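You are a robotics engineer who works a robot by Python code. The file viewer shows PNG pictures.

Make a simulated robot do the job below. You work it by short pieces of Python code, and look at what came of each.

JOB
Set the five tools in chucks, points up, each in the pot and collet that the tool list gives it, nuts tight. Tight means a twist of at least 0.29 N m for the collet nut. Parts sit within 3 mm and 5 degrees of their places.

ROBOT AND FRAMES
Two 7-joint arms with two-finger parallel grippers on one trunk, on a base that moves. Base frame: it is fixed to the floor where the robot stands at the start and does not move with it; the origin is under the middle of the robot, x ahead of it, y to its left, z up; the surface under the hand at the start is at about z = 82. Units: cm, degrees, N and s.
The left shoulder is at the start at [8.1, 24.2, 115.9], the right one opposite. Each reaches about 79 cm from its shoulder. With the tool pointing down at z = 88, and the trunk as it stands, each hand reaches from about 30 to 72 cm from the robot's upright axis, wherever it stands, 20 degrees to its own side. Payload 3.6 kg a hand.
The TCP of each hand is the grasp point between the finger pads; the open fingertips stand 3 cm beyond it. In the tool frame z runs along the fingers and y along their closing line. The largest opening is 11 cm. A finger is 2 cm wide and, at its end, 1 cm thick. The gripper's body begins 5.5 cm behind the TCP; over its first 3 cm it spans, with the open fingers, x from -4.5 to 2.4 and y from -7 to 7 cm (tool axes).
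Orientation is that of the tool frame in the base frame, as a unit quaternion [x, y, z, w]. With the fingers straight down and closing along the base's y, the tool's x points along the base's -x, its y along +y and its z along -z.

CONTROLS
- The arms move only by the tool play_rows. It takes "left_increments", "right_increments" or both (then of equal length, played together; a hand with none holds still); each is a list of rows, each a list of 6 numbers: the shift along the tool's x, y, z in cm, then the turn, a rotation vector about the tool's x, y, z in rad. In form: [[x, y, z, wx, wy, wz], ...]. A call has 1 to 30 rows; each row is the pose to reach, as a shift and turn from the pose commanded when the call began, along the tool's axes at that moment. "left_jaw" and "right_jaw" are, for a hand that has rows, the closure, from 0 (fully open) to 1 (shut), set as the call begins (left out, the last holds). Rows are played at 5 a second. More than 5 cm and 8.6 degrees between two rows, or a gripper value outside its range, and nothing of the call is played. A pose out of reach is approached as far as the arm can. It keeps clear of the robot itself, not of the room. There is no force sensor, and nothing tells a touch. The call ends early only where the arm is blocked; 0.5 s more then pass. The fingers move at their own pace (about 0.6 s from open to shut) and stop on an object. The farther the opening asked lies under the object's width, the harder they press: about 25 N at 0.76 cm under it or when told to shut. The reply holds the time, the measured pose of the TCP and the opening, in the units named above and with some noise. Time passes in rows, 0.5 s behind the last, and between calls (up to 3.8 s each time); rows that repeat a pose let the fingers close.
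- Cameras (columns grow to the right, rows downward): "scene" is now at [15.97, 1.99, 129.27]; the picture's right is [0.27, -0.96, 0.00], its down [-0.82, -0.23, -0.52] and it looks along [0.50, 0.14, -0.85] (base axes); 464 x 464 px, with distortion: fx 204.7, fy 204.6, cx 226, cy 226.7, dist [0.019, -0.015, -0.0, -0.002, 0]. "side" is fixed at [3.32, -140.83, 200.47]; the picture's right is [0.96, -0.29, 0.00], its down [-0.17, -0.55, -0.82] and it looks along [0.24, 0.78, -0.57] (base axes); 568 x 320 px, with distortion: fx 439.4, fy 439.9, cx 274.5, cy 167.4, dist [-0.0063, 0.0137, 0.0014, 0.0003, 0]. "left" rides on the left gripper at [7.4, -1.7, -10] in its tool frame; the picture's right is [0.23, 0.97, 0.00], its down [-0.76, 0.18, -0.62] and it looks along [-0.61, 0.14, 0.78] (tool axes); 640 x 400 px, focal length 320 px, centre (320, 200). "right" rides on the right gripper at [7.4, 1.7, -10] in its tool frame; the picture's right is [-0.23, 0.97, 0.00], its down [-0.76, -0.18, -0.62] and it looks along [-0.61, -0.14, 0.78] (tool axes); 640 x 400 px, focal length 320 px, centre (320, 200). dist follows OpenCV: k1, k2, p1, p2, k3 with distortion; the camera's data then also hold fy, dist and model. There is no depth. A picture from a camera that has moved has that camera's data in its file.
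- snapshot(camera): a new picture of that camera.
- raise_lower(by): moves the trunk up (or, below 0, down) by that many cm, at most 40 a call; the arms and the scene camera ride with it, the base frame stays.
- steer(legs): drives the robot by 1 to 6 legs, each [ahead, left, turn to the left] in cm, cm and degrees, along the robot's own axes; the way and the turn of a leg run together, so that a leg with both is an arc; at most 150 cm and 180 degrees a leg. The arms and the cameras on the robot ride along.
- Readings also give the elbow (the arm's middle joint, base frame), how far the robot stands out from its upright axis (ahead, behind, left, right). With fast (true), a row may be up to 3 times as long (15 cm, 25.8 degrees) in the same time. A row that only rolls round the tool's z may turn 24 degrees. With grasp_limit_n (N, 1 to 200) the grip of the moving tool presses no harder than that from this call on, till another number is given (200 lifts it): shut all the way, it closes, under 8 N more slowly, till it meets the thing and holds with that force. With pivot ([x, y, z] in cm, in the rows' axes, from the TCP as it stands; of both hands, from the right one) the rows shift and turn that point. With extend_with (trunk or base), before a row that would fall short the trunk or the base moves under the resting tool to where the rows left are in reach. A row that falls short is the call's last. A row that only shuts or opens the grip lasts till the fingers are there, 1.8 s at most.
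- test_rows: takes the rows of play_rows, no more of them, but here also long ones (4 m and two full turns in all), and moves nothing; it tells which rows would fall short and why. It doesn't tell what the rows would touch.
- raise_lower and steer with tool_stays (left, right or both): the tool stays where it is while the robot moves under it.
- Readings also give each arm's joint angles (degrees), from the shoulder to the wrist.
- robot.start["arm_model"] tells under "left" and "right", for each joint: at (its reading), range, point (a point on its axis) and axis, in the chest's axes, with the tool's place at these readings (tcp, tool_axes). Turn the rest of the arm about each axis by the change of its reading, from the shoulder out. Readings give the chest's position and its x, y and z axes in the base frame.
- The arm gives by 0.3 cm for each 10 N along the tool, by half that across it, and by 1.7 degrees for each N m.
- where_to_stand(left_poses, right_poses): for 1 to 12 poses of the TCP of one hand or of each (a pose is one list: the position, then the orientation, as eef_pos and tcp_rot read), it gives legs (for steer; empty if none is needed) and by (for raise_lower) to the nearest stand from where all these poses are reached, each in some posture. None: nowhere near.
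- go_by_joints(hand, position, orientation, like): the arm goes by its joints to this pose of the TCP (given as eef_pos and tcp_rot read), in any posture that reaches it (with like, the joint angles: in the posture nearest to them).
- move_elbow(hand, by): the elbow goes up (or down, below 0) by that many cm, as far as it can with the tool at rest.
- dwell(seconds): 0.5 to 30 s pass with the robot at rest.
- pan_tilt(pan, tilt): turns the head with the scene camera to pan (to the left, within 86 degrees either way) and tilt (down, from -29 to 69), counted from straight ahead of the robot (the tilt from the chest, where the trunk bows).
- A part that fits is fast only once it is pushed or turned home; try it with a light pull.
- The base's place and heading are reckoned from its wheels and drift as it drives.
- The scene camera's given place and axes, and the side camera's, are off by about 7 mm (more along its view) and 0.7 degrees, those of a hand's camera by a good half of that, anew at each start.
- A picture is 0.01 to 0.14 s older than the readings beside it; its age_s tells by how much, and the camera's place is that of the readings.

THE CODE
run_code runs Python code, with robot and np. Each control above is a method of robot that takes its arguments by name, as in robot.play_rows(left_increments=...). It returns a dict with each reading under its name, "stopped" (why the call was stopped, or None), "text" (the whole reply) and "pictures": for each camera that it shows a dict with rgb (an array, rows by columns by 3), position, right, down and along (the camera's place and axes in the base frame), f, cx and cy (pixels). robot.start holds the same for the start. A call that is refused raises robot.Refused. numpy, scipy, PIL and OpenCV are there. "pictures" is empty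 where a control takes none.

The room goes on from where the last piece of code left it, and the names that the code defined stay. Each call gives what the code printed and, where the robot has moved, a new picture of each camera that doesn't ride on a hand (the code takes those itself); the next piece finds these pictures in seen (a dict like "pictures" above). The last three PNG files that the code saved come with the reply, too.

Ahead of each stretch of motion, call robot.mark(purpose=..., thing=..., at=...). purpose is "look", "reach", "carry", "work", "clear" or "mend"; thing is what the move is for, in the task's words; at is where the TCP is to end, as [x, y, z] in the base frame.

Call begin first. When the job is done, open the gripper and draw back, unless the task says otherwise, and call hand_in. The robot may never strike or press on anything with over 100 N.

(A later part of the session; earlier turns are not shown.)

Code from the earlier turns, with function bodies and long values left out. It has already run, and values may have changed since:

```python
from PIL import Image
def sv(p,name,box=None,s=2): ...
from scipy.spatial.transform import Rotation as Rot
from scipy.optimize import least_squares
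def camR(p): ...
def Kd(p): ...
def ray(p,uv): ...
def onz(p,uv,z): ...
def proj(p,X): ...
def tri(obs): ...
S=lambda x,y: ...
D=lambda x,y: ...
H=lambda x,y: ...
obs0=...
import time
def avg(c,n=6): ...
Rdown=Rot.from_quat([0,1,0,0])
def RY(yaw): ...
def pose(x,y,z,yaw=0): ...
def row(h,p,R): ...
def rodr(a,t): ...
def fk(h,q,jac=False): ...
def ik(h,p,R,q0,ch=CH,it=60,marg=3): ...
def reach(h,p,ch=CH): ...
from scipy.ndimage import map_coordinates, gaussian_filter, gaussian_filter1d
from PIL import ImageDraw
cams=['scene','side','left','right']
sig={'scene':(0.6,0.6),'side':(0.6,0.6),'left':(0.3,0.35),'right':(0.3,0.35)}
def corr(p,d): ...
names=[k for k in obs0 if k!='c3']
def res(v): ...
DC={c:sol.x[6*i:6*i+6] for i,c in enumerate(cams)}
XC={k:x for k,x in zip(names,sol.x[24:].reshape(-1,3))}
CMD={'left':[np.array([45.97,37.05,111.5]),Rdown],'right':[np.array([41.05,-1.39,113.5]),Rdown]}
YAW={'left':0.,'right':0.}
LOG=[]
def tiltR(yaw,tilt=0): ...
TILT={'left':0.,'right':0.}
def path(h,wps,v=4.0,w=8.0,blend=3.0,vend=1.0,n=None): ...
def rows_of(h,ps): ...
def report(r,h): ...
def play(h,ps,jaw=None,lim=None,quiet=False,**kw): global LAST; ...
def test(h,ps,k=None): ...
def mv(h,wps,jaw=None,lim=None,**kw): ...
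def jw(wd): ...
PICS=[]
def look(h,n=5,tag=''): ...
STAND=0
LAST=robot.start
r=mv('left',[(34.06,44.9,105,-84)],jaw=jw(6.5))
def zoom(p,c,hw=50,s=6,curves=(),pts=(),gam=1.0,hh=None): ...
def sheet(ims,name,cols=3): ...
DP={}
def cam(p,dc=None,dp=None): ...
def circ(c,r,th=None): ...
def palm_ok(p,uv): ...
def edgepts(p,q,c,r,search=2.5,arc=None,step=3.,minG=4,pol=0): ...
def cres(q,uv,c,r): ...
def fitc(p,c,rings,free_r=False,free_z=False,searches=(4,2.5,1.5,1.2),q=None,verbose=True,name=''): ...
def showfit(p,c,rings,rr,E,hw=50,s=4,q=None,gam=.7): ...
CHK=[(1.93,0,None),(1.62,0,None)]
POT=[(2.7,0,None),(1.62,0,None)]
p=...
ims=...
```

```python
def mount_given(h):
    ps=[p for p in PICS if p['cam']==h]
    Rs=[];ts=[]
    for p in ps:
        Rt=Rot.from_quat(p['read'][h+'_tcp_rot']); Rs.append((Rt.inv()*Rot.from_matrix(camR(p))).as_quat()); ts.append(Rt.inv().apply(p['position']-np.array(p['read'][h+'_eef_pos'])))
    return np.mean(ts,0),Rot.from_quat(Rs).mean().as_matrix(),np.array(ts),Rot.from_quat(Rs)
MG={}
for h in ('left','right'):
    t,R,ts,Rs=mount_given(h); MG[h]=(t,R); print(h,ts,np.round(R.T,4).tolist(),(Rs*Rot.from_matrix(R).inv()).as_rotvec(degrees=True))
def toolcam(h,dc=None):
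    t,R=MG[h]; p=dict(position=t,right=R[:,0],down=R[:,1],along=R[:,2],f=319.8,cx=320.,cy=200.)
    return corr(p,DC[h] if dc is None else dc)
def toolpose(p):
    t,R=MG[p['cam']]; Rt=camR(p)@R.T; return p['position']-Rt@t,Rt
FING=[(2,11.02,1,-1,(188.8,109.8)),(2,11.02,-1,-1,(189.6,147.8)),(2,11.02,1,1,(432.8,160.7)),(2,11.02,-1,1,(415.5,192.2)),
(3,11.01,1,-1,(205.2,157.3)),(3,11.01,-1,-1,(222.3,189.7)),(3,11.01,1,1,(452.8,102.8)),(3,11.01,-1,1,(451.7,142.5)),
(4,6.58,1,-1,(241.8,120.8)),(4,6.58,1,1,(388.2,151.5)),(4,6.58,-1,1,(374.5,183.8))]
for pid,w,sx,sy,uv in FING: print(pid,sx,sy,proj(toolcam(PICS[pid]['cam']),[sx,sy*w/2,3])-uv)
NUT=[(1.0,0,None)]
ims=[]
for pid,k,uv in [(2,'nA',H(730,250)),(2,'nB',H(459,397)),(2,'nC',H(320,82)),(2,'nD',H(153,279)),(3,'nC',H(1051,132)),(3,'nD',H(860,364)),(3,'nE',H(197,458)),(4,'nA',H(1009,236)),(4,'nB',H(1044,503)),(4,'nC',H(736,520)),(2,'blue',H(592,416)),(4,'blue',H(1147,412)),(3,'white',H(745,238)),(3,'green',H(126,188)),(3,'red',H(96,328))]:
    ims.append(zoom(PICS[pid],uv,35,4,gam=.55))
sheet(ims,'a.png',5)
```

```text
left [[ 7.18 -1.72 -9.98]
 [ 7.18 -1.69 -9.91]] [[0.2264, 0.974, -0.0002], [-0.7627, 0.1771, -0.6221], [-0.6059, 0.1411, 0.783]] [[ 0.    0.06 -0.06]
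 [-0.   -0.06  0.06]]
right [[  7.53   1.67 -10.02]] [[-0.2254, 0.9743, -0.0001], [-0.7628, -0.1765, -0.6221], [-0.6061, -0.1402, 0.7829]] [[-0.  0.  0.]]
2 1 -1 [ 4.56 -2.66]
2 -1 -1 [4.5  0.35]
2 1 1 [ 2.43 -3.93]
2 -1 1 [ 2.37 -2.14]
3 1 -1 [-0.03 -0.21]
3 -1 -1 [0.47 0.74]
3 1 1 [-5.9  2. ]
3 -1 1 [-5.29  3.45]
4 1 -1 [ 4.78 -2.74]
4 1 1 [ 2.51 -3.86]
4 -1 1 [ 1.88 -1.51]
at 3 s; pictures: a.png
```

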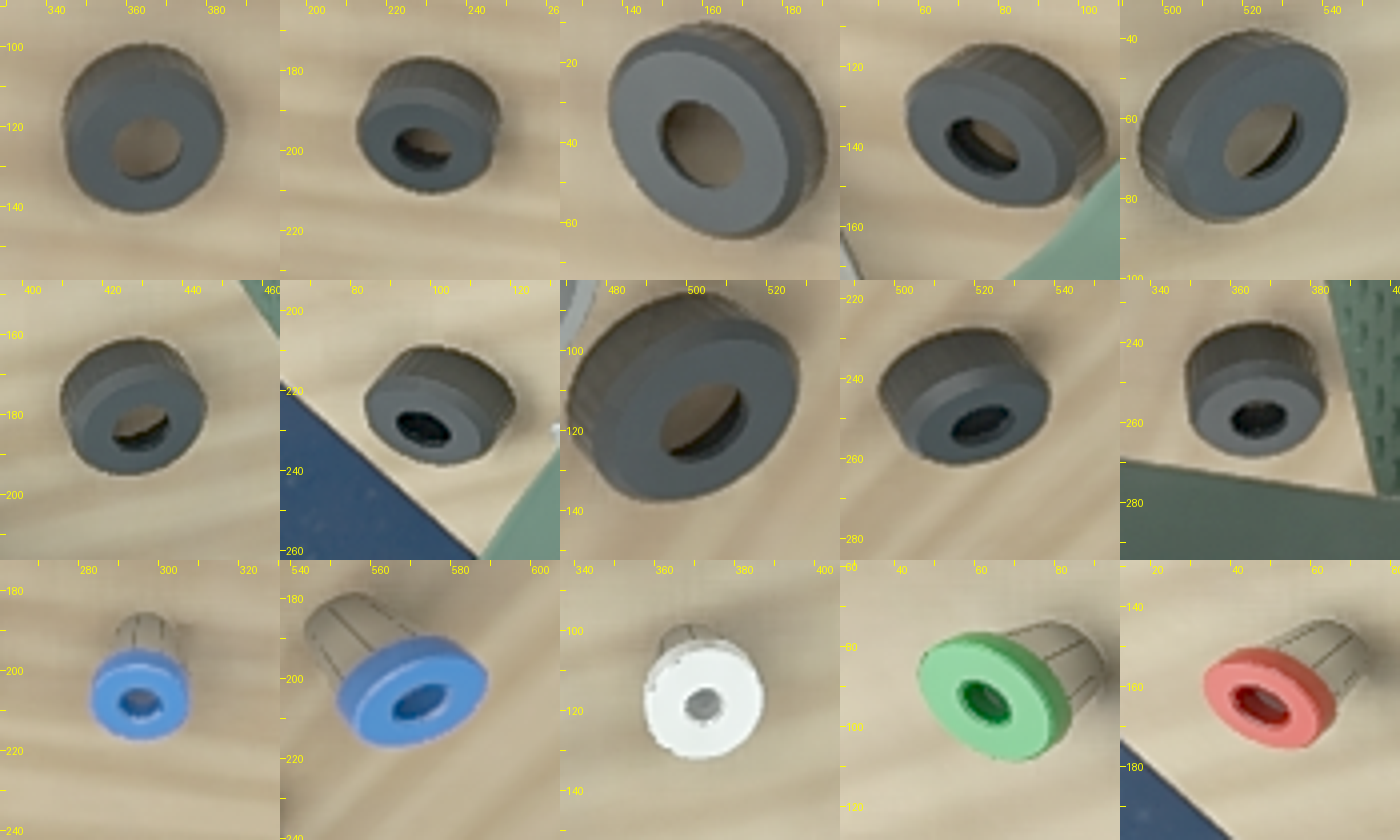

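```python
OBJ={k:v.copy() for k,v in XC.items()}
OBJ['p1']=np.array([35.57,33.05,90.3]);OBJ['p2']=np.array([36.4,24.6,90.3])
def grp(k):
    if k[0]=='c' and k[1:].isdigit(): return 'chuckrack'
    if k[0]=='p' and k[1:].isdigit(): return 'pot'
    if k[0]=='C' and k[1:].isdigit(): return 'chuckpot'
    if k[0]=='n' and len(k)==2: return 'nut'
    if k in('blue','white','yellow','green','red'): return 'collet'
    if k in ('drillb','tapb','spotb','millb','reamerb'): return 'block'
    return k
RAD={'co':1.95,'ci':1.65,'po':2.88,'pi':1.71,'nh':1.0,'ko':1.6,'k_blue':.6,'k_white':.45,'k_green':.55,'k_red':.65,'k_yellow':.4}
OBS=[]  # (pid,obj,ring,edges)
PTS=[({'scene':0,'side':1,'left':2,'right':3}[c],k,np.array(uv),0.5) for k in names for c,uv in obs0[k].items()]
def far(p,c,half=70,near=False):
    d=cam(p)['position']-np.array(c); a=np.degrees(np.arctan2(d[1],d[0]))+(0 if near else 180); return [(a-half,a+half)]
def rings_for(p,k,c):
    g=grp(k)
    if g.startswith('chuck'): return ['co','ci'],[(RAD['co'],0,None),(RAD['ci'],0,None)]
    if g=='pot':
        arc=[(-60,72),(120,252)]
        return ['po','pi'],[(RAD['po'],0,arc),(RAD['pi'],0,arc)]
    if g=='nut': return ['nh'],[(RAD['nh'],0,None)]
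    if g=='collet': return ['ko','k_'+k],[(RAD['ko'],0,far(p,c,80)),(RAD['k_'+k],0,None)]
def obs(pid,k,c0=None,add=True,hw=40,s=4,searches=(3,2,1.5,1.2),free_r=False,uv=None):
    global OBS
    p=PICS[pid]; c0=np.array(OBJ[k] if c0 is None else c0,float)
    if uv is not None: c0=onz(cam(p),uv,c0[2])
    nm,rg=rings_for(p,k,c0); c,rr,E=fitc(p,c0,rg,free_r=free_r,searches=searches,name=k)
    if add:
        OBS=[o for o in OBS if not(o[0]==pid and o[1]==k)]
        for n_,e in zip(nm,E):
            if len(e)>5: OBS.append((pid,k,n_,e[::2]))
        if k not in OBJ: OBJ[k]=c.copy()
    im=showfit(p,c,rg,rr,E,hw,s); ImageDraw.Draw(im).text((im.width-70,im.height-15),f'{k} {pid}',fill=(255,255,255))
    return c,im
FO={'left':np.zeros(3),'right':np.zeros(3)}; FW=np.array([1.0,3.0,0.0])
TPTS=[]  # points fixed in the tool frame
def BA(verbose=True,sp=0.03,sr=0.04):
    global DC,DP,FW
    from scipy.sparse import lil_matrix
    ok=sorted({o[1] for o in OBS}|{o[1] for o in PTS}); gs=sorted({grp(k) for k in ok}); rs=sorted({o[2] for o in OBS})
    pids=sorted({o[0] for o in OBS}|{o[0] for o in PTS}); hp=[i for i in pids if PICS[i]['cam'] in('left','right')]
    idx={};v0=[]
    def add(n,val): idx[n]=np.arange(len(v0),len(v0)+len(val)); v0.extend(val)
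    for c in cams: add(('dc',c),DC[c])
    for k in ok: add(('xy',k),OBJ[k][:2])
    for g in gs: add(('z',g),[np.mean([OBJ[k][2] for k in ok if grp(k)==g])])
    for r in rs: add(('r',r),[RAD[r]])
    for i in hp: add(('dp',i),DP.get(i,np.zeros(6)))
    for h in FO: add(('fo',h),FO[h])
    add('fw',FW)
    blocks=[]
    def C(v,i): return cam(PICS[i],v[idx['dc',PICS[i]['cam']]],v[idx['dp',i]] if i in hp else np.zeros(6))
    def X(v,k): return np.r_[v[idx['xy',k]],v[idx['z',grp(k)]]]
    def dep(i,k): return [idx['dc',PICS[i]['cam']],idx['xy',k],idx['z',grp(k)]]+([idx['dp',i]] if i in hp else [])
    for i,k,r,e in OBS: blocks.append((lambda v,Cs,i=i,k=k,r=r,e=e: cres(Cs[i],e,X(v,k),v[idx['r',r]][0])/(0.12*np.sqrt(len(e)/3)),dep(i,k)+[idx['r',r]]))
    for i,k,uv,s in PTS: blocks.append((lambda v,Cs,i=i,k=k,uv=uv,s=s:(proj(Cs[i],X(v,k))-uv)/s,dep(i,k)))
    for i,w,sx,sy,uv in FING:
        h=PICS[i]['cam']
        blocks.append((lambda v,Cs,h=h,w=w,sx=sx,sy=sy,uv=uv:(proj(toolcam(h,v[idx['dc',h]]),v[idx['fo',h]]+[sx*v[idx['fw']][0],sy*(w/2+v[idx['fw']][2]),v[idx['fw']][1]])-uv)/0.35,[idx['dc',h],idx['fo',h],idx['fw']]))
    for c in cams: blocks.append((lambda v,Cs,c=c:v[idx['dc',c]]/np.repeat(sig[c],3),[idx['dc',c]]))
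    for i in hp: blocks.append((lambda v,Cs,i=i:v[idx['dp',i]]/np.repeat([sp,sr],3),[idx['dp',i]]))
    for h in FO: blocks.append((lambda v,Cs,h=h:v[idx['fo',h]]/0.12,[idx['fo',h]]))
    blocks.append((lambda v,Cs:(v[idx['fw']]-[1,3,0])/[.1,.05,.05],[idx['fw']]))
    def allr(v):
        Cs={i:C(v,i) for i in pids}; return [b(v,Cs) for b,_ in blocks]
    v0=np.array(v0,float); r0=allr(v0); n=sum(len(r) for r in r0); Sp=lil_matrix((n,len(v0)),dtype=int); a=0
    for r,(b,d) in zip(r0,blocks):
        for j in np.concatenate(d): Sp[a:a+len(r),j]=1
        a+=len(r)
    from scipy.optimize._numdiff import approx_derivative,group_columns
    Sp=Sp.tocsr(); gr=group_columns(Sp); F=lambda v:np.concatenate(allr(v)); v=v0
    for it in range(5):
        r=F(v); J=approx_derivative(F,v,method='2-point',abs_step=1e-5,f0=r,sparsity=(Sp,gr)).toarray(); w=1/np.sqrt(1+(r/2)**2)
        Hs=J.T@(J*w[:,None]); dv=-np.linalg.solve(Hs+1e-6*np.eye(len(v)),J.T@(r*w)); v=v+dv
        if np.abs(dv).max()<2e-3: break
    sd=np.sqrt(np.diag(np.linalg.inv(Hs+1e-6*np.eye(len(v)))))
    for c in cams: DC[c]=v[idx['dc',c]]
    for k in ok: OBJ[k]=X(v,k)
    for r in rs: RAD[r]=float(v[idx['r',r]][0])
    for i in hp: DP[i]=v[idx['dp',i]]
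    for h in FO: FO[h]=v[idx['fo',h]]
    FW=v[idx['fw']]; rr=allr(v)
    print('cost',np.round((F(v)**2).sum(),1),'n',n,'fing rms',np.round(np.sqrt(np.mean(np.concatenate(rr[len(OBS)+len(PTS):len(OBS)+len(PTS)+len(FING)])**2))*.35,2))
    if verbose:
        for h in FO: print(h,'dc',DC[h],'+-',sd[idx['dc',h]],'fo',FO[h],'+-',sd[idx['fo',h]],'cam in finger frame',toolcam(h)['position']-FO[h])
        print('fw',FW,{r:round(RAD[r],3) for r in rs}); print({g:(round(v[idx['z',g]][0],2),round(sd[idx['z',g]][0],2)) for g in gs})
        print('dp max',np.abs([DP[i] for i in hp]).max(0))
    return {k:sd[idx['xy',k]] for k in ok},{i:DP[i] for i in hp}
ims=[]
for pid,k,uv in [(4,'c1',(307.5,111)),(4,'c4',(443,84)),(2,'c4',None),(2,'c5',None),(4,'p1',None),(4,'p2',None),(3,'p5',None),(2,'nA',H(730,250)),(2,'nB',H(459,397)),(2,'nC',H(320,82)),(2,'nD',H(153,279)),(3,'nC',H(1051,132)),(3,'nD',H(860,364)),(3,'nE',H(197,458)),(4,'nA',(503,118)),(4,'nB',H(1044,503)),(4,'nC',H(736,520)),(2,'blue',H(592,416)),(4,'blue',H(1147,412)),(3,'white',H(745,238)),(3,'green',H(126,188)),(3,'red',H(96,328)),(3,'yellow',H(90,24))]:
    ims.append(obs(pid,k,uv=uv,hw=36,s=3,free_r=True,searches=(2,1.5,1.2))[1])
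sheet(ims,'a.png',6)
t0=time.time(); sd,_=BA(); print(time.time()-t0)
for k in sd: print(k,OBJ[k],sd[k])
```

```text
c1 pic 4 c [33.915, 44.402, 96.355] r [1.944, 1.639] n [120, 120] med 0.09
c4 pic 4 c [40.889, 48.456, 96.348] r [1.928, 1.652] n [109, 120] med 0.1
c4 pic 2 c [40.902, 48.872, 96.348] r [1.947, 1.652] n [72, 120] med 0.14
c5 pic 2 c [40.255, 55.548, 96.359] r [1.957, 1.649] n [71, 120] med 0.14
p1 pic 4 c [35.566, 33.05, 90.3] r [2.879, 1.704] n [80, 87] med 0.08
p2 pic 4 c [36.378, 24.583, 90.3] r [2.877, 1.7] n [46, 56] med 0.09
p5 pic 3 c [39.158, -1.167, 90.335] r [2.88, 1.735] n [51, 66] med 0.07
nA pic 2 c [54.498, 45.211, 84.56] r [1.082] n [107] med 0.11
nB pic 2 c [70.134, 29.274, 84.555] r [1.038] n [117] med 0.09
nC pic 2 c [50.018, 21.079, 84.553] r [1.071] n [120] med 0.08
nD pic 2 c [64.543, 9.769, 84.558] r [1.052] n [111] med 0.1
nC pic 3 c [49.991, 20.961, 84.553] r [0.967] n [93] med 0.25
nD pic 3 c [64.294, 9.854, 84.558] r [0.722] n [64] med 0.48
nE pic 3 c [61.559, -44.355, 84.562] r [1.05] n [120] med 0.06
nA pic 4 c [54.276, 45.202, 84.56] r [1.062] n [112] med 0.13
nB pic 4 c [69.923, 29.347, 84.555] r [1.048] n [120] med 0.07
nC pic 4 c [49.804, 21.118, 84.553] r [1.021] n [120] med 0.06
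blue pic 2 c [68.138, 38.92, 86.255] r [1.779, 0.694] n [54, 116] med 0.09
blue pic 4 c [67.864, 39.029, 86.255] r [1.776, 0.682] n [54, 119] med 0.14
white pic 3 c [51.621, 2.711, 86.253] r [1.799, 0.539] n [54, 120] med 0.09
green pic 3 c [40.194, -32.331, 86.257] r [1.751, 0.672] n [48, 114] med 0.17
red pic 3 c [48.126, -41.274, 86.253] r [1.726, 0.866] n [54, 100] med 0.09
yellow pic 3 c [32.559, -28.222, 86.252] r [1.727, 0.496] n [38, 98] med 0.11
cost 1078.0 n 1871 fing rms 0.2
left dc [ 0.23 -0.18 -0.02 -0.08  0.33  0.05] +- [0.05 0.08 0.09 0.05 0.07 0.06] fo [-0.08 -0.02  0.08] +- [0.05 0.04 0.09] cam in finger frame [ 7.46 -1.49 -9.93]
right dc [-0.15  0.28  0.25  0.29 -0.06  0.44] +- [0.11 0.11 0.1  0.13 0.12 0.07] fo [ 0.07  0.11 -0.1 ] +- [0.08 0.1  0.09] cam in finger frame [ 7.13  1.33 -9.89]
fw [0.95 3.   0.05] {'ci': 1.61, 'co': 1.895, 'k_blue': 0.696, 'k_green': 0.681, 'k_red': 0.871, 'k_white': 0.547, 'k_yellow': 0.498, 'ko': 1.768, 'nh': 1.046, 'pi': 1.741, 'po': 2.917}
{'block': (np.float64(85.32), np.float64(0.16)), 'cardBL': (np.float64(82.09), np.float64(0.29)), 'chuckrack': (np.float64(96.68), np.float64(0.12)), 'collet': (np.float64(85.9), np.float64(0.13)), 'drill': (np.float64(94.51), np.float64(0.21)), 'mill': (np.float64(92.94), np.float64(0.2)), 'nut': (np.float64(84.31), np.float64(0.13)), 'plate': (np.float64(82.92), np.float64(0.29)), 'pot': (np.float64(89.88), np.float64(0.23)), 'reamer': (np.float64(94.64), np.float64(0.18)), 'spot': (np.float64(91.96), np.float64(0.21)), 'tap': (np.float64(93.34), np.float64(0.2))}
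dp max [0.   0.   0.05 0.04 0.04 0.02]
4.6585211753845215
blue [68.3  39.15 85.9 ] [0.08 0.05]
c1 [33.98 44.61 96.68] [0.04 0.04]
c2 [33.28 51.27 96.68] [0.13 0.17]
c4 [40.76 48.61 96.68] [0.04 0.04]
c5 [40.08 55.14 96.68] [0.04 0.05]
cardBL [63.45  1.58 82.09] [0.21 0.12]
drill [ 54.01 -11.82  94.51] [0.15 0.14]
drillb [ 53.9  -11.82  85.32] [0.11 0.14]
green [ 40.13 -32.53  85.9 ] [0.09 0.18]
mill [ 55.11 -24.45  92.94] [0.18 0.2 ]
millb [ 55.06 -24.53  85.32] [0.17 0.2 ]
nA [54.46 45.31 84.31] [0.05 0.04]
nB [70.28 29.47 84.31] [0.08 0.06]
nC [50.15 21.1  84.31] [0.05 0.06]
nD [64.84  9.82 84.31] [0.08 0.09]
nE [ 61.47 -44.51  84.31] [0.12 0.24]
p1 [35.79 32.82 89.88] [0.06 0.15]
p2 [36.67 24.22 89.88] [0.06 0.21]
p5 [39.24 -1.16 89.88] [0.07 0.1 ]
plate [44.94 42.13 82.92] [0.08 0.09]
reamer [ 55.31 -28.61  94.64] [0.14 0.21]
reamerb [ 55.54 -28.75  85.32] [0.17 0.21]
red [ 48.07 -41.51  85.9 ] [0.1  0.22]
spot [ 54.71 -20.18  91.96] [0.18 0.19]
spotb [ 54.59 -20.31  85.32] [0.17 0.19]
tap [ 54.39 -16.02  93.34] [0.14 0.16]
tapb [ 54.27 -15.99  85.32] [0.11 0.15]
white [51.8   2.72 85.9 ] [0.06 0.09]
yellow [ 32.45 -28.37  85.9 ] [0.09 0.17]
at 3 s; pictures: a.png
```

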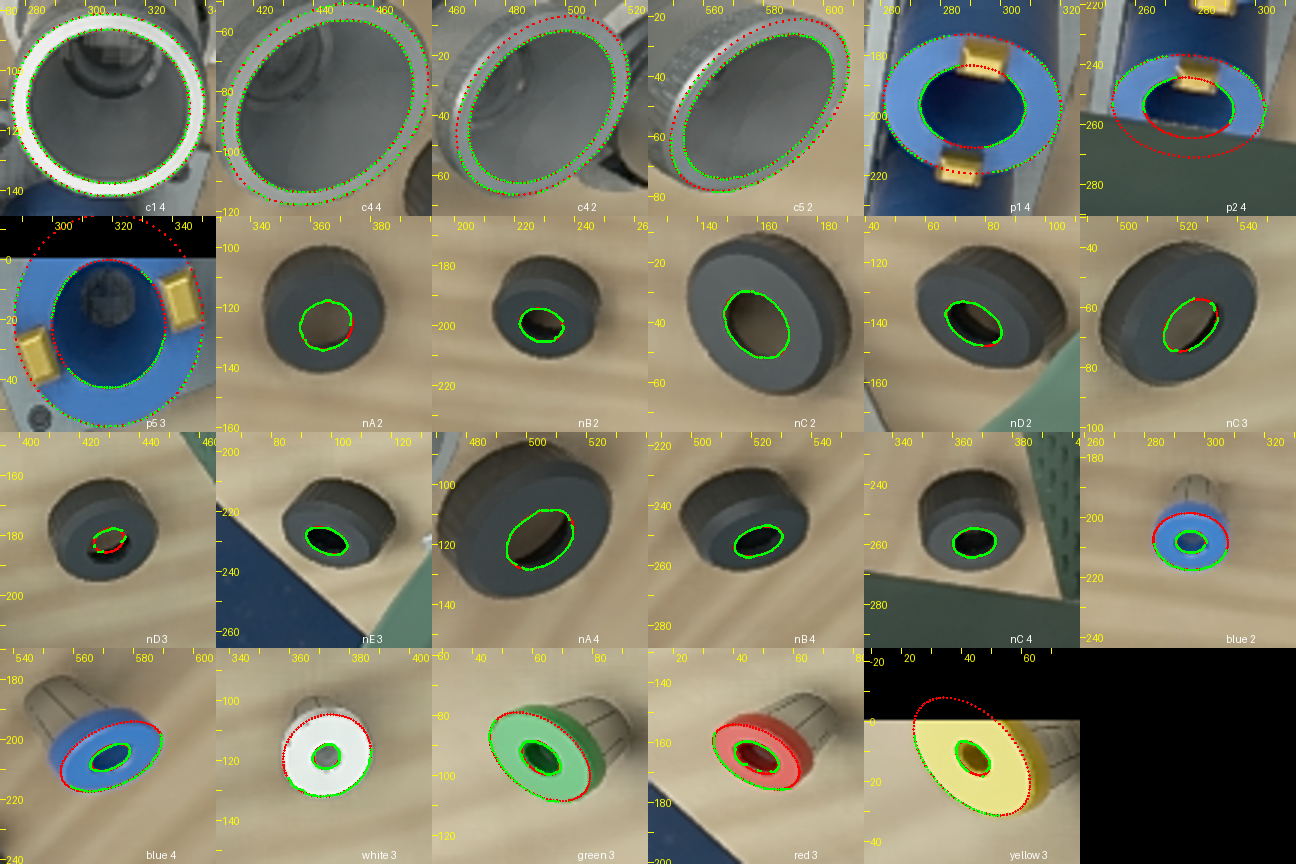

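```python
OBS=[o for o in OBS if not(o[0]==3 and o[1] in('nC','nD'))]
sd,_=BA()
def oncyl(q,uv,c,r):
    v=ray(q,uv); o=q['position'][:2]-np.array(c[:2]); a=v[:2]@v[:2]; b=2*o@v[:2]; cc=o@o-r*r; D_=b*b-4*a*cc
    t=(-b-np.sqrt(max(D_,0)))/(2*a); return q['position']+t*v
p=PICS[4]; q=cam(p); ims=[]
for k in('c1','c4'):
    c=OBJ[k]; print(k,c)
    for nm,r0,z0,half in [('tube',2.9,90,100),('flange top',2.3,91.6,50),('nose base',1.9,91.6,50),('thread',2.0,95.5,70)]:
        uv={'c1':{'tube':(310,35.5),'flange top':(308,51.5),'nose base':(308,56.7),'thread':(308,72.5)},'c4':{'tube':(423,9),'flange top':(426,25),'nose base':(426,30),'thread':(447,43.3)}}[k][nm]
        print(nm,[ (r,round(oncyl(q,uv,c,r)[2],2)) for r in (r0-.1,r0,r0+.1)])
for k,uvs in (('c4',[(396.5,48.5),(392.5,47.5),(392,70),(386,65.5),(389,41)]),('c1',[(331,64),(331.5,60),(339,76),(340.5,82)])):
    for z in (91.2,91.6):
        d=onz(q,uvs,z)[:,:2]-OBJ[k][:2]; print(k,z,np.hypot(*d.T),np.degrees(np.arctan2(d[:,1],d[:,0])))
```

```text
cost 441.9 n 1792 fing rms 0.22
left dc [ 0.21 -0.2  -0.06 -0.09  0.31  0.09] +- [0.05 0.08 0.09 0.05 0.07 0.06] fo [-0.05 -0.06  0.05] +- [0.05 0.05 0.09] cam in finger frame [ 7.46 -1.49 -9.93]
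right dc [-0.02  0.26  0.31  0.2  -0.3   0.37] +- [0.12 0.11 0.1  0.15 0.13 0.07] fo [ 0.03  0.16 -0.07] +- [0.08 0.1  0.09] cam in finger frame [ 7.13  1.4  -9.87]
fw [0.95 3.   0.05] {'ci': 1.615, 'co': 1.9, 'k_blue': 0.698, 'k_green': 0.684, 'k_red': 0.877, 'k_white': 0.547, 'k_yellow': 0.501, 'ko': 1.775, 'nh': 1.064, 'pi': 1.741, 'po': 2.918}
{'block': (np.float64(85.26), np.float64(0.17)), 'cardBL': (np.float64(82.02), np.float64(0.29)), 'chuckrack': (np.float64(96.65), np.float64(0.12)), 'collet': (np.float64(85.85), np.float64(0.14)), 'drill': (np.float64(94.45), np.float64(0.21)), 'mill': (np.float64(92.91), np.float64(0.2)), 'nut': (np.float64(84.26), np.float64(0.14)), 'plate': (np.float64(82.88), np.float64(0.29)), 'pot': (np.float64(89.87), np.float64(0.23)), 'reamer': (np.float64(94.6), np.float64(0.18)), 'spot': (np.float64(91.92), np.float64(0.21)), 'tap': (np.float64(93.28), np.float64(0.2))}
dp max [0.   0.01 0.04 0.03 0.04 0.02]
c1 [33.94 44.61 96.65]
tube [(2.8, np.float64(89.67)), (2.9, np.float64(90.16)), (3.0, np.float64(90.65))]
flange top [(2.1999999999999997, np.float64(91.56)), (2.3, np.float64(91.97)), (2.4, np.float64(92.38))]
nose base [(1.7999999999999998, np.float64(91.3)), (1.9, np.float64(91.69)), (2.0, np.float64(92.07))]
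thread [(1.9, np.float64(95.11)), (2.0, np.float64(95.44)), (2.1, np.float64(95.77))]
c4 [40.75 48.62 96.65]
tube [(2.8, np.float64(89.31)), (2.9, np.float64(90.06)), (3.0, np.float64(90.72))]
flange top [(2.1999999999999997, np.float64(91.51)), (2.3, np.float64(92.01)), (2.4, np.float64(92.48))]
nose base [(1.7999999999999998, np.float64(90.91)), (1.9, np.float64(91.48)), (2.0, np.float64(91.97))]
thread [(1.9, np.float64(94.99)), (2.0, np.float64(95.51)), (2.1, np.float64(95.95))]
c4 91.2 [1.86 2.15 1.96 2.33 2.58] [ 176.56  177.87 -139.61 -150.96  171.76]
c4 91.6 [1.98 2.26 2.01 2.4  2.7 ] [ 175.02  176.44 -143.72 -153.99  170.91]
c1 91.2 [2.01 2.21 2.19 2.27] [58.71 63.56 30.99 19.65]
c1 91.6 [2.07 2.28 2.19 2.24] [61.38 65.79 34.36 23.08]
at 3 s; pictures: none, as the robot has not moved
```

```python
def fing(p):
    """finger-frame pose (world) at picture p"""
    t,R=toolpose(p); d=DP.get(p['id'],np.zeros(6))
    return t+R@FO[p['cam']]+d[:3],R
OFF={'left':np.array([.18,.16,-.07]),'right':np.array([.14,.03,0.02])}
def G(h,x,y,z,yaw=None,tilt=None):
    yaw=YAW[h] if yaw is None else yaw; tilt=TILT[h] if tilt is None else tilt
    return tuple(np.array([x,y,z])-tiltR(yaw,tilt).apply(FO[h])-OFF[h])+(yaw,tilt)
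r=mv('left',[G('left',*OBJ['c1'][:2],95.8)],v=3)
p=look('left'); sv(p,'a.png'); print(fing(p)[0])
ims=[obs(p['id'],k,hw=70,s=4,free_r=True,searches=(5,3,2,1.2))[1] for k in('c1','p1')]; sheet(ims,'b.png')
```

```text
t=4.7 left cmd=[33.82 44.51 95.92] yaw=-84.0 dpos=[0.05 0.05 0.06] drot=[ 0.01 -0.16 -0.09] w=6.58 q=[90.4, 97.4, -83.5, 125.3, 122.6, -105.2, -22.8] stop=None
pic 5 cam-cmd [-0.01 -0.02  0.2 ]
[33.76 44.64 95.75]
c1 pic 5 c [33.857, 44.723, 96.649] r [1.733, 1.732] n [56, 55] med 0.4
p1 pic 5 c [35.649, 33.066, 89.872] r [2.892, 1.714] n [32, 23] med 0.05
at 5 s; pictures: scene, side, a.png, b.png
```

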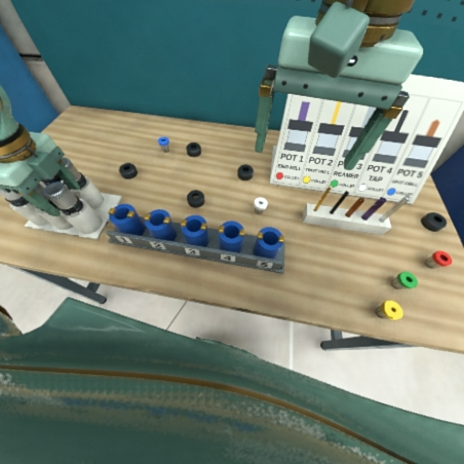

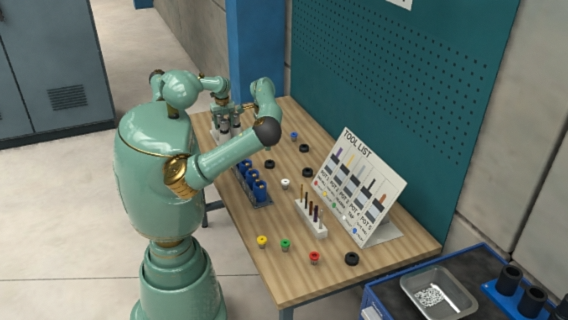

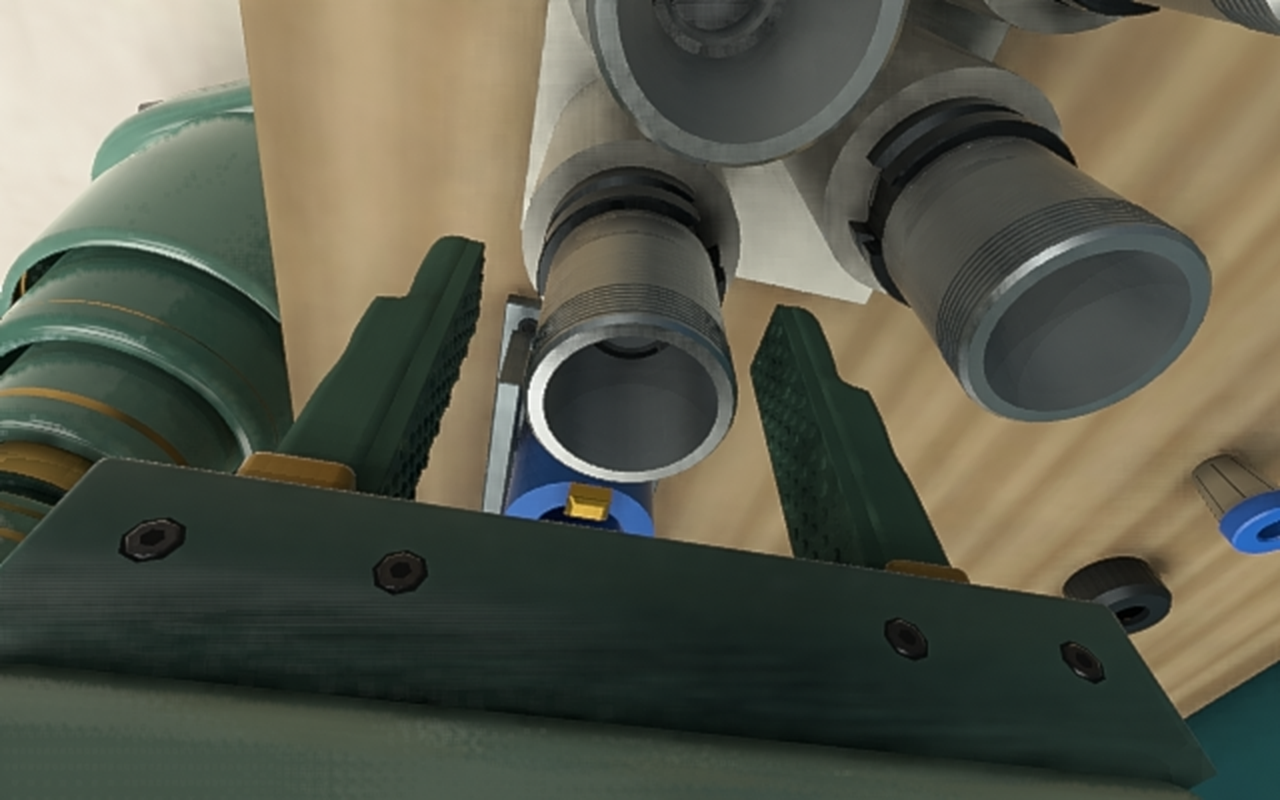

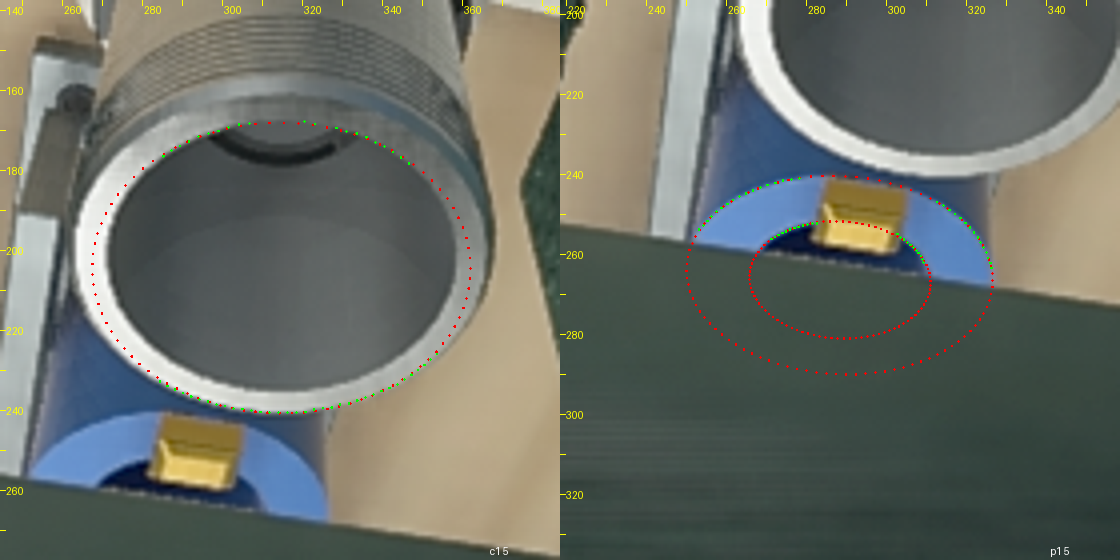

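```python
for h,q_,r in [(None,None,robot.start)]+LOG: print(r['right_eef_pos'],r['chest position'],r['chest axes'][0],r['right_joint angles'],r['left_eef_pos'],r['left_elbow'])
pr=robot.snapshot(camera='right')['pictures']['right']; print(pr['position'],pr['along'].tolist(),PICS[3]['position'],PICS[3]['along'].tolist())
print(seen['scene']['position'],PICS[0]['position'])
def fkb(h,r):
    p,R=fk(h,r[h+'_joint angles']); A=np.array(r['chest axes']).T; return A@p+[6.17,0,116.16]
for r in [robot.start]+[l[2] for l in LOG]: print(fkb('left',r),fkb('right',r))
for i in (2,4,5): print(PICS[i]['position']-PICS[i]['cmd'][1].apply([7.4,-1.7,-10]),PICS[i]['cmd'][0],PICS[i]['read']['left_eef_pos'])
def coarse(p,c,rings,span=.5,q=None,step=.04,dzs=(0,)):
    q=q or cam(p)
    if 'gx' not in p:
        f=gaussian_filter(p['rgb'].astype(np.float32),(.9,.9,0)); p['gy'],p['gx']=np.gradient(f,axis=(0,1))
    best=(-1,None)
    for dz in dzs:
        c0=np.array(c,float)+[0,0,dz]; c0=onz(q,proj(q,c),c0[2]); g=np.arange(-span,span+1e-6,step); D_=np.array([(a,b) for a in g for b in g]); tot=np.zeros(len(D_))
        for rg in rings:
            r,z,arc=rg[:3]; pol=rg[3] if len(rg)>3 else 0
            th=np.radians(np.arange(0,360,8.) if arc is None else np.concatenate([np.arange(a,b,8.) for a,b in arc]))
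            X=circ(c0+[0,0,z],r,th); u=proj(q,X); t=proj(q,circ(c0+[0,0,z],r,th+.01))-u; t/=np.linalg.norm(t,axis=1)[:,None]; n=np.c_[t[:,1],-t[:,0]]
            n*=np.sign(((proj(q,circ(c0+[0,0,z],r*1.02,th))-u)*n).sum(1))[:,None]
            ok=(u[:,0]>4)&(u[:,0]<p['rgb'].shape[1]-5)&(u[:,1]>4)&palm_ok(p,u)
            if not ok.any(): continue
            X=X[ok];n=n[ok]; U=proj(q,(X[None]+np.c_[D_,0*D_[:,0]][:,None]).reshape(-1,3)).reshape(len(D_),-1,2)
            gg=np.stack([map_coordinates(p['gx'][...,k],[U[...,1],U[...,0]],order=1)*n[:,0]+map_coordinates(p['gy'][...,k],[U[...,1],U[...,0]],order=1)*n[:,1] for k in range(3)],-1)
            m=np.linalg.norm(gg,axis=2) if not pol else np.maximum(pol*gg.sum(2)/1.73,0); tot+=np.sqrt(m).sum(1)
        k=tot.argmax()
        if tot[k]>best[0]: best=(tot[k],c0+np.r_[D_[k],0])
    return best[1]
def obs(pid,k,c0=None,add=True,hw=40,s=4,searches=(1.8,1.4,1.2),free_r=False,uv=None,span=.45):
    global OBS
    p=PICS[pid]; c0=np.array(OBJ[k] if c0 is None else c0,float)
    if uv is not None: c0=onz(cam(p),uv,c0[2])
    nm,rg=rings_for(p,k,c0)
    if span: c0=coarse(p,c0,rg,span)
    c,rr,E=fitc(p,c0,rg,free_r=free_r,searches=searches,name=k)
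    if add:
        OBS=[o for o in OBS if not(o[0]==pid and o[1]==k)]
        for n_,e in zip(nm,E):
            if len(e)>5: OBS.append((pid,k,n_,e[::2]))
        if k not in OBJ: OBJ[k]=c.copy()
    im=showfit(p,c,rg,rr,E,hw,s); ImageDraw.Draw(im).text((im.width-70,im.height-15),f'{k} {pid}',fill=(255,255,255))
    return c,im
ims=[obs(5,k,hw=85,s=3,free_r=True)[1] for k in('c1','c4','c2')]+[obs(4,'c2',hw=85,s=3)[1]]; sheet(ims,'b.png')
```

```text
[41.18, -1.37, 113.51] [6.17, 0.17, 116.16] [0.9852, 0.0, -0.1713] [131.9, 15.2, -96.1, 99.1, -93.0, 106.8, -132.3] [45.97, 37.11, 111.45] [23.26, 51.33, 120.44]
[41.19, -1.35, 113.53] [6.13, -0.01, 116.27] [0.9854, -0.0001, -0.1701] [131.7, 15.2, -96.2, 99.0, -93.1, 106.7, -132.3] [34.24, 45.06, 104.93] [8.03, 55.52, 117.0]
[41.19, -1.35, 113.53] [6.13, -0.02, 116.27] [0.9854, 0.0, -0.1701] [131.7, 15.1, -96.2, 99.1, -93.1, 106.7, -132.3] [33.87, 44.56, 95.98] [6.83, 55.49, 116.5]
[ 33.65   0.32 123.56] [0.6058, -0.1404, -0.7832] [ 33.65   0.3  123.53] [0.6061, -0.1402, -0.783]
[ 15.91   1.99 129.39] [ 15.97   1.99 129.27]
[ 45.97  37.07 111.51] [ 41.03  -1.4  113.52]
[ 34.1   44.98 104.84] [ 41.14  -1.41 113.42]
[33.79 44.52 95.84] [ 41.06  -1.37 113.38]
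[ 46.17  37.09 111.42] [ 45.97  37.05 111.5 ] [45.97, 37.11, 111.45]
[ 34.27  44.86 104.83] [ 34.06  44.9  105.  ] [34.24, 45.06, 104.93]
[33.79 44.5  95.72] [33.82 44.51 95.92] [33.87, 44.56, 95.98]
c1 pic 5 c [33.802, 44.869, 96.649] r [1.866, 1.593] n [116, 119] med 0.13
c4 pic 5 c [40.512, 48.821, 96.649] r [1.862, 1.6] n [111, 117] med 0.09
c2 pic 5 c [33.14, 51.315, 96.649] r [1.862, 1.599] n [59, 60] med 0.1
c2 pic 4 c [33.277, 51.159, 96.649] r [1.9, 1.615] n [30, 40] med 0.13
at 5 s; pictures: b.png
```

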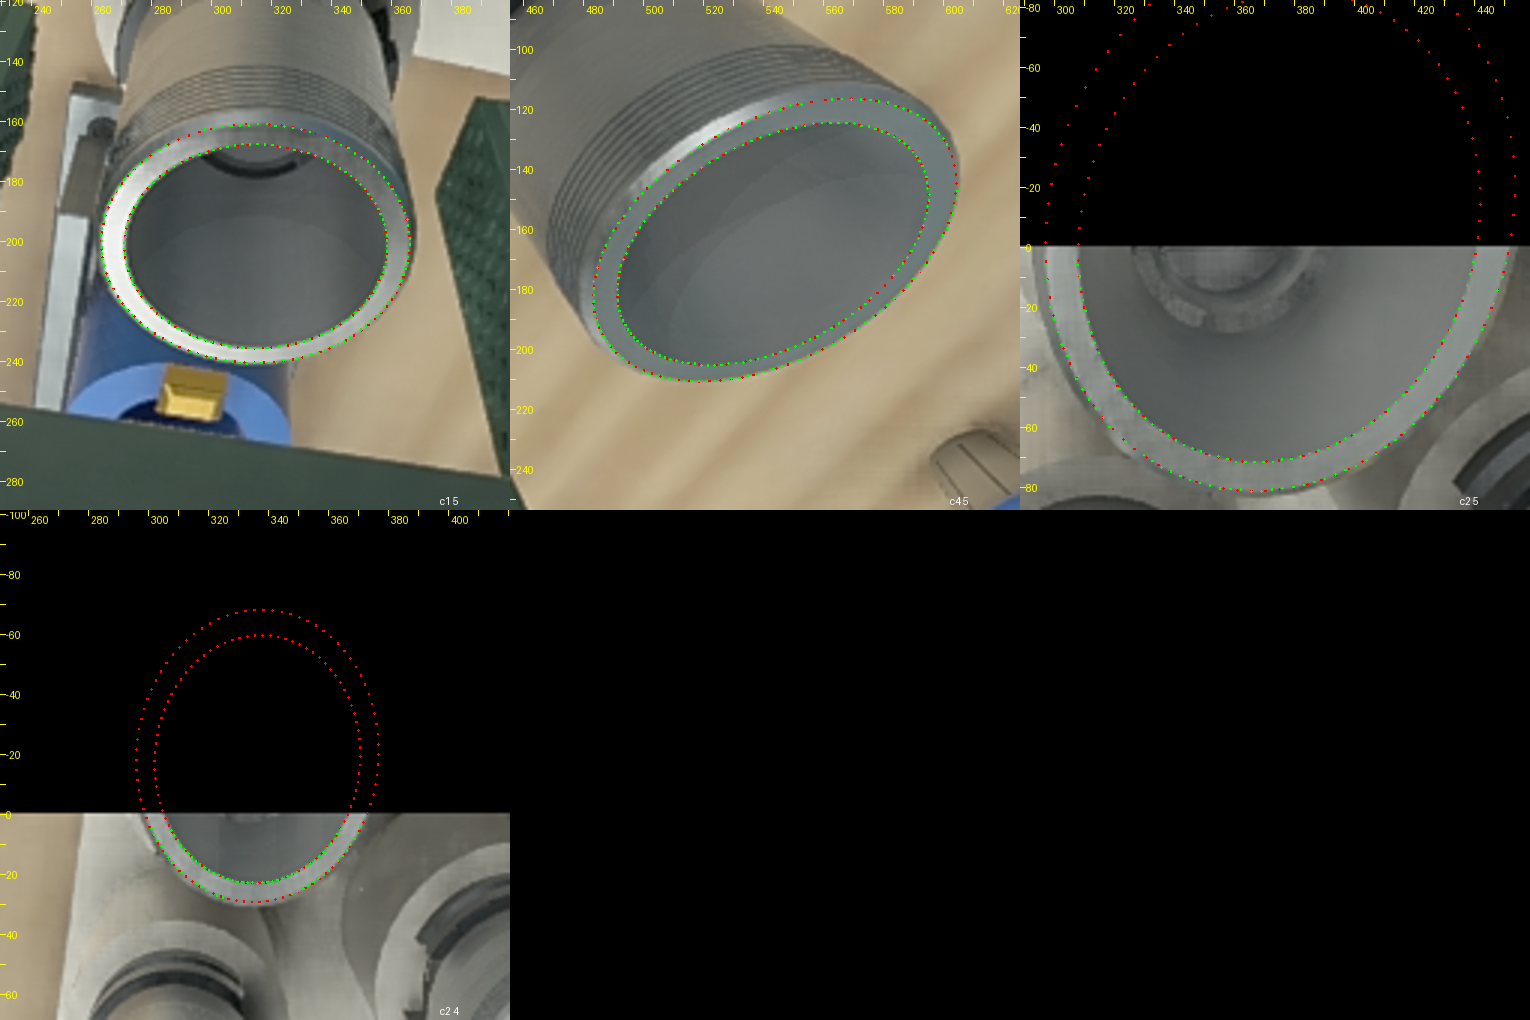

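```python
MG['left']=(np.array([7.4,-1.7,-10.]),MG['left'][1]); MG['right']=(np.array([7.4,1.7,-10.]),MG['right'][1])
def blend(p,wc=3):
    h=p['cam']
    if h not in MG: return
    p.setdefault('pos_raw',p['position'].copy()); t,R=MG[h]; Rt=camR(p)@R.T
    pc=p['pos_raw']-Rt@t; pr=np.array(p['read'][h+'_eef_pos']); p['tri']=np.array([p['cmd'][0],pr,pc])
    p['position']=(wc*p['cmd'][0]+pr+pc)/(wc+2)+Rt@t
    p['drot']=(Rot.from_matrix(Rt)*p['cmd'][1].inv()).as_rotvec(degrees=True)
def look(h,n=5,tag='',wc=3):
    p=avg(h,n); p['cmd']=(CMD[h][0].copy(),CMD[h][1]) if h in CMD else None
    p['read']={k:v for k,v in LAST.items() if k!='pictures'}; p['tag']=tag; p['id']=len(PICS); p['stand']=STAND; PICS.append(p)
    if h in CMD:
        blend(p,wc); print('pic',p['id'],'read-cmd',p['tri'][1]-p['tri'][0],'cam-cmd',p['tri'][2]-p['tri'][0],'drot',p['drot'])
    return p
for p in PICS:
    blend(p)
    if 'drot' in p: print(p['id'],p['drot'])
DP.clear()
sd,dp=BA(sp=0.05,sr=0.05); print(dp)
for k in ['c1','c2','c4','c5','p1','p2','p5']: print(k,OBJ[k],sd[k])
print(fing(PICS[5])[0])
```

```text
2 [-0.   -0.05  0.06]
3 [0. 0. 0.]
4 [-0.14 -0.09 -0.22]
5 [-0.14 -0.2   0.02]
cost 526.0 n 2154 fing rms 0.22
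left dc [ 0.23 -0.1   0.04 -0.09  0.27  0.08] +- [0.05 0.08 0.09 0.05 0.07 0.06] fo [ 0.04 -0.01  0.03] +- [0.06 0.05 0.09] cam in finger frame [ 7.47 -1.48 -9.94]
right dc [-0.08  0.18  0.24  0.15 -0.29  0.38] +- [0.12 0.11 0.1  0.15 0.14 0.07] fo [-0.01  0.15 -0.05] +- [0.09 0.1  0.09] cam in finger frame [ 7.14  1.4  -9.87]
fw [0.95 3.   0.06] {'ci': 1.621, 'co': 1.895, 'k_blue': 0.699, 'k_green': 0.684, 'k_red': 0.877, 'k_white': 0.546, 'k_yellow': 0.5, 'ko': 1.774, 'nh': 1.065, 'pi': 1.727, 'po': 2.894}
{'block': (np.float64(85.29), np.float64(0.16)), 'cardBL': (np.float64(82.06), np.float64(0.29)), 'chuckrack': (np.float64(96.67), np.float64(0.12)), 'collet': (np.float64(85.87), np.float64(0.13)), 'drill': (np.float64(94.48), np.float64(0.21)), 'mill': (np.float64(92.94), np.float64(0.2)), 'nut': (np.float64(84.27), np.float64(0.13)), 'plate': (np.float64(82.88), np.float64(0.29)), 'pot': (np.float64(90.11), np.float64(0.14)), 'reamer': (np.float64(94.63), np.float64(0.18)), 'spot': (np.float64(91.95), np.float64(0.21)), 'tap': (np.float64(93.31), np.float64(0.2))}
dp max [0.02 0.04 0.05 0.04 0.07 0.04]
{2: array([-0.02, -0.01, -0.05, -0.02, -0.02,  0.03]), 3: array([ 0.01,  0.02,  0.01, -0.01,  0.  ,  0.01]), 4: array([ 0.01,  0.04, -0.  ,  0.04, -0.07, -0.01]), 5: array([ 0.  , -0.04,  0.04, -0.01,  0.03, -0.04])}
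c1 [33.88 44.62 96.67] [0.05 0.05]
c2 [33.22 51.17 96.67] [0.05 0.05]
c4 [40.7  48.63 96.67] [0.05 0.05]
c5 [40.03 55.17 96.67] [0.05 0.06]
p1 [35.66 32.98 90.11] [0.05 0.08]
p2 [36.52 24.45 90.11] [0.06 0.1 ]
p5 [39.21 -1.19 90.11] [0.07 0.1 ]
[33.81 44.5  95.9 ]
at 5 s; pictures: none, as the robot has not moved
```

```python
OFF={'left':np.zeros(3),'right':np.zeros(3)}
def here(h): return np.r_[CMD[h][0],YAW[h],TILT[h]]
def play2(L,R,lj=None,rj=None,lim=None):
    global LAST
    n=max(len(L),len(R)); L=L+[L[-1]]*(n-len(L)); R=R+[R[-1]]*(n-len(R)); assert n<=30
    a=dict(left_increments=rows_of('left',L),right_increments=rows_of('right',R))
    t=robot.test_rows(**a)['text']
    if 'every row is in reach' not in t: raise RuntimeError(t)
    if lj is not None: a['left_jaw']=float(lj)
    if rj is not None: a['right_jaw']=float(rj)
    if lim is not None: a['grasp_limit_n']=lim
    r=robot.play_rows(**a); LAST=r
    for h,q in(('left',L[-1]),('right',R[-1])):
        CMD[h]=[q[:3].copy(),tiltR(q[3],q[4])]; YAW[h]=q[3]; TILT[h]=q[4]; LOG.append((h,q.copy(),{k:v for k,v in r.items() if k!='pictures'})); report(r,h)
    if r['stopped']: print(r['text']); raise RuntimeError('stopped')
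    return r
g=np.array(G('left',*OBJ['c1'][:2],95.9))
r=play('left',[g,g],jaw=1.0)
robot.mark(purpose='carry',thing='chuck for pot 5',at=[39.2,-1.2,95.9])
Lp_=path('left',[(g[0],g[1],106)],v=2.0); Rp_=path('right',[(50,-25,109,-84)])
print(len(Lp_),len(Rp_))
Lp_=path('left',[(g[0],g[1],106)],n=len(Rp_))
r=play2(Lp_,Rp_,rj=jw(6))
p=look('left'); sv(p,'a.png'); p=look('right'); sv(p,'b.png')
p=look('scene'); p2=look('side'); sheet([zoom(p,(60,170),60,6),zoom(p2,(225,115),45,8)],'c.png')
```

```text
t=5.7 left cmd=[33.9  44.58 95.93] yaw=-84.0 dpos=[ 0.03 -0.03  0.07] drot=[-0.08 -0.09  0.  ] w=3.97 q=[90.4, 97.2, -83.3, 125.1, 122.8, -105.4, -22.8] stop=None
7 12
t=9.3 left cmd=[ 33.9   44.58 106.  ] yaw=-84.0 dpos=[ 0.09 -0.05 -0.05] drot=[-0.08 -0.09 -0.09] w=3.96 q=[93.5, 94.9, -64.7, 122.4, 150.4, -133.6, -5.5] stop=None
t=9.3 right cmd=[ 50. -25. 109.] yaw=-84.0 dpos=[-0.01  0.03  0.05] drot=[0.15 0.17 0.  ] w=6.04 q=[130.6, 46.5, -109.2, 98.4, -104.7, 110.5, -83.1] stop=None
pic 6 read-cmd [ 0.09 -0.05 -0.05] cam-cmd [ 0.18 -0.21 -0.04] drot [-0.25  0.02  0.02]
pic 7 read-cmd [-0.01  0.03  0.05] cam-cmd [-0.12 -0.04  0.15] drot [ 0.14  0.2  -0.2 ]
at 9 s; pictures: scene, side, a.png, b.png, c.png
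```

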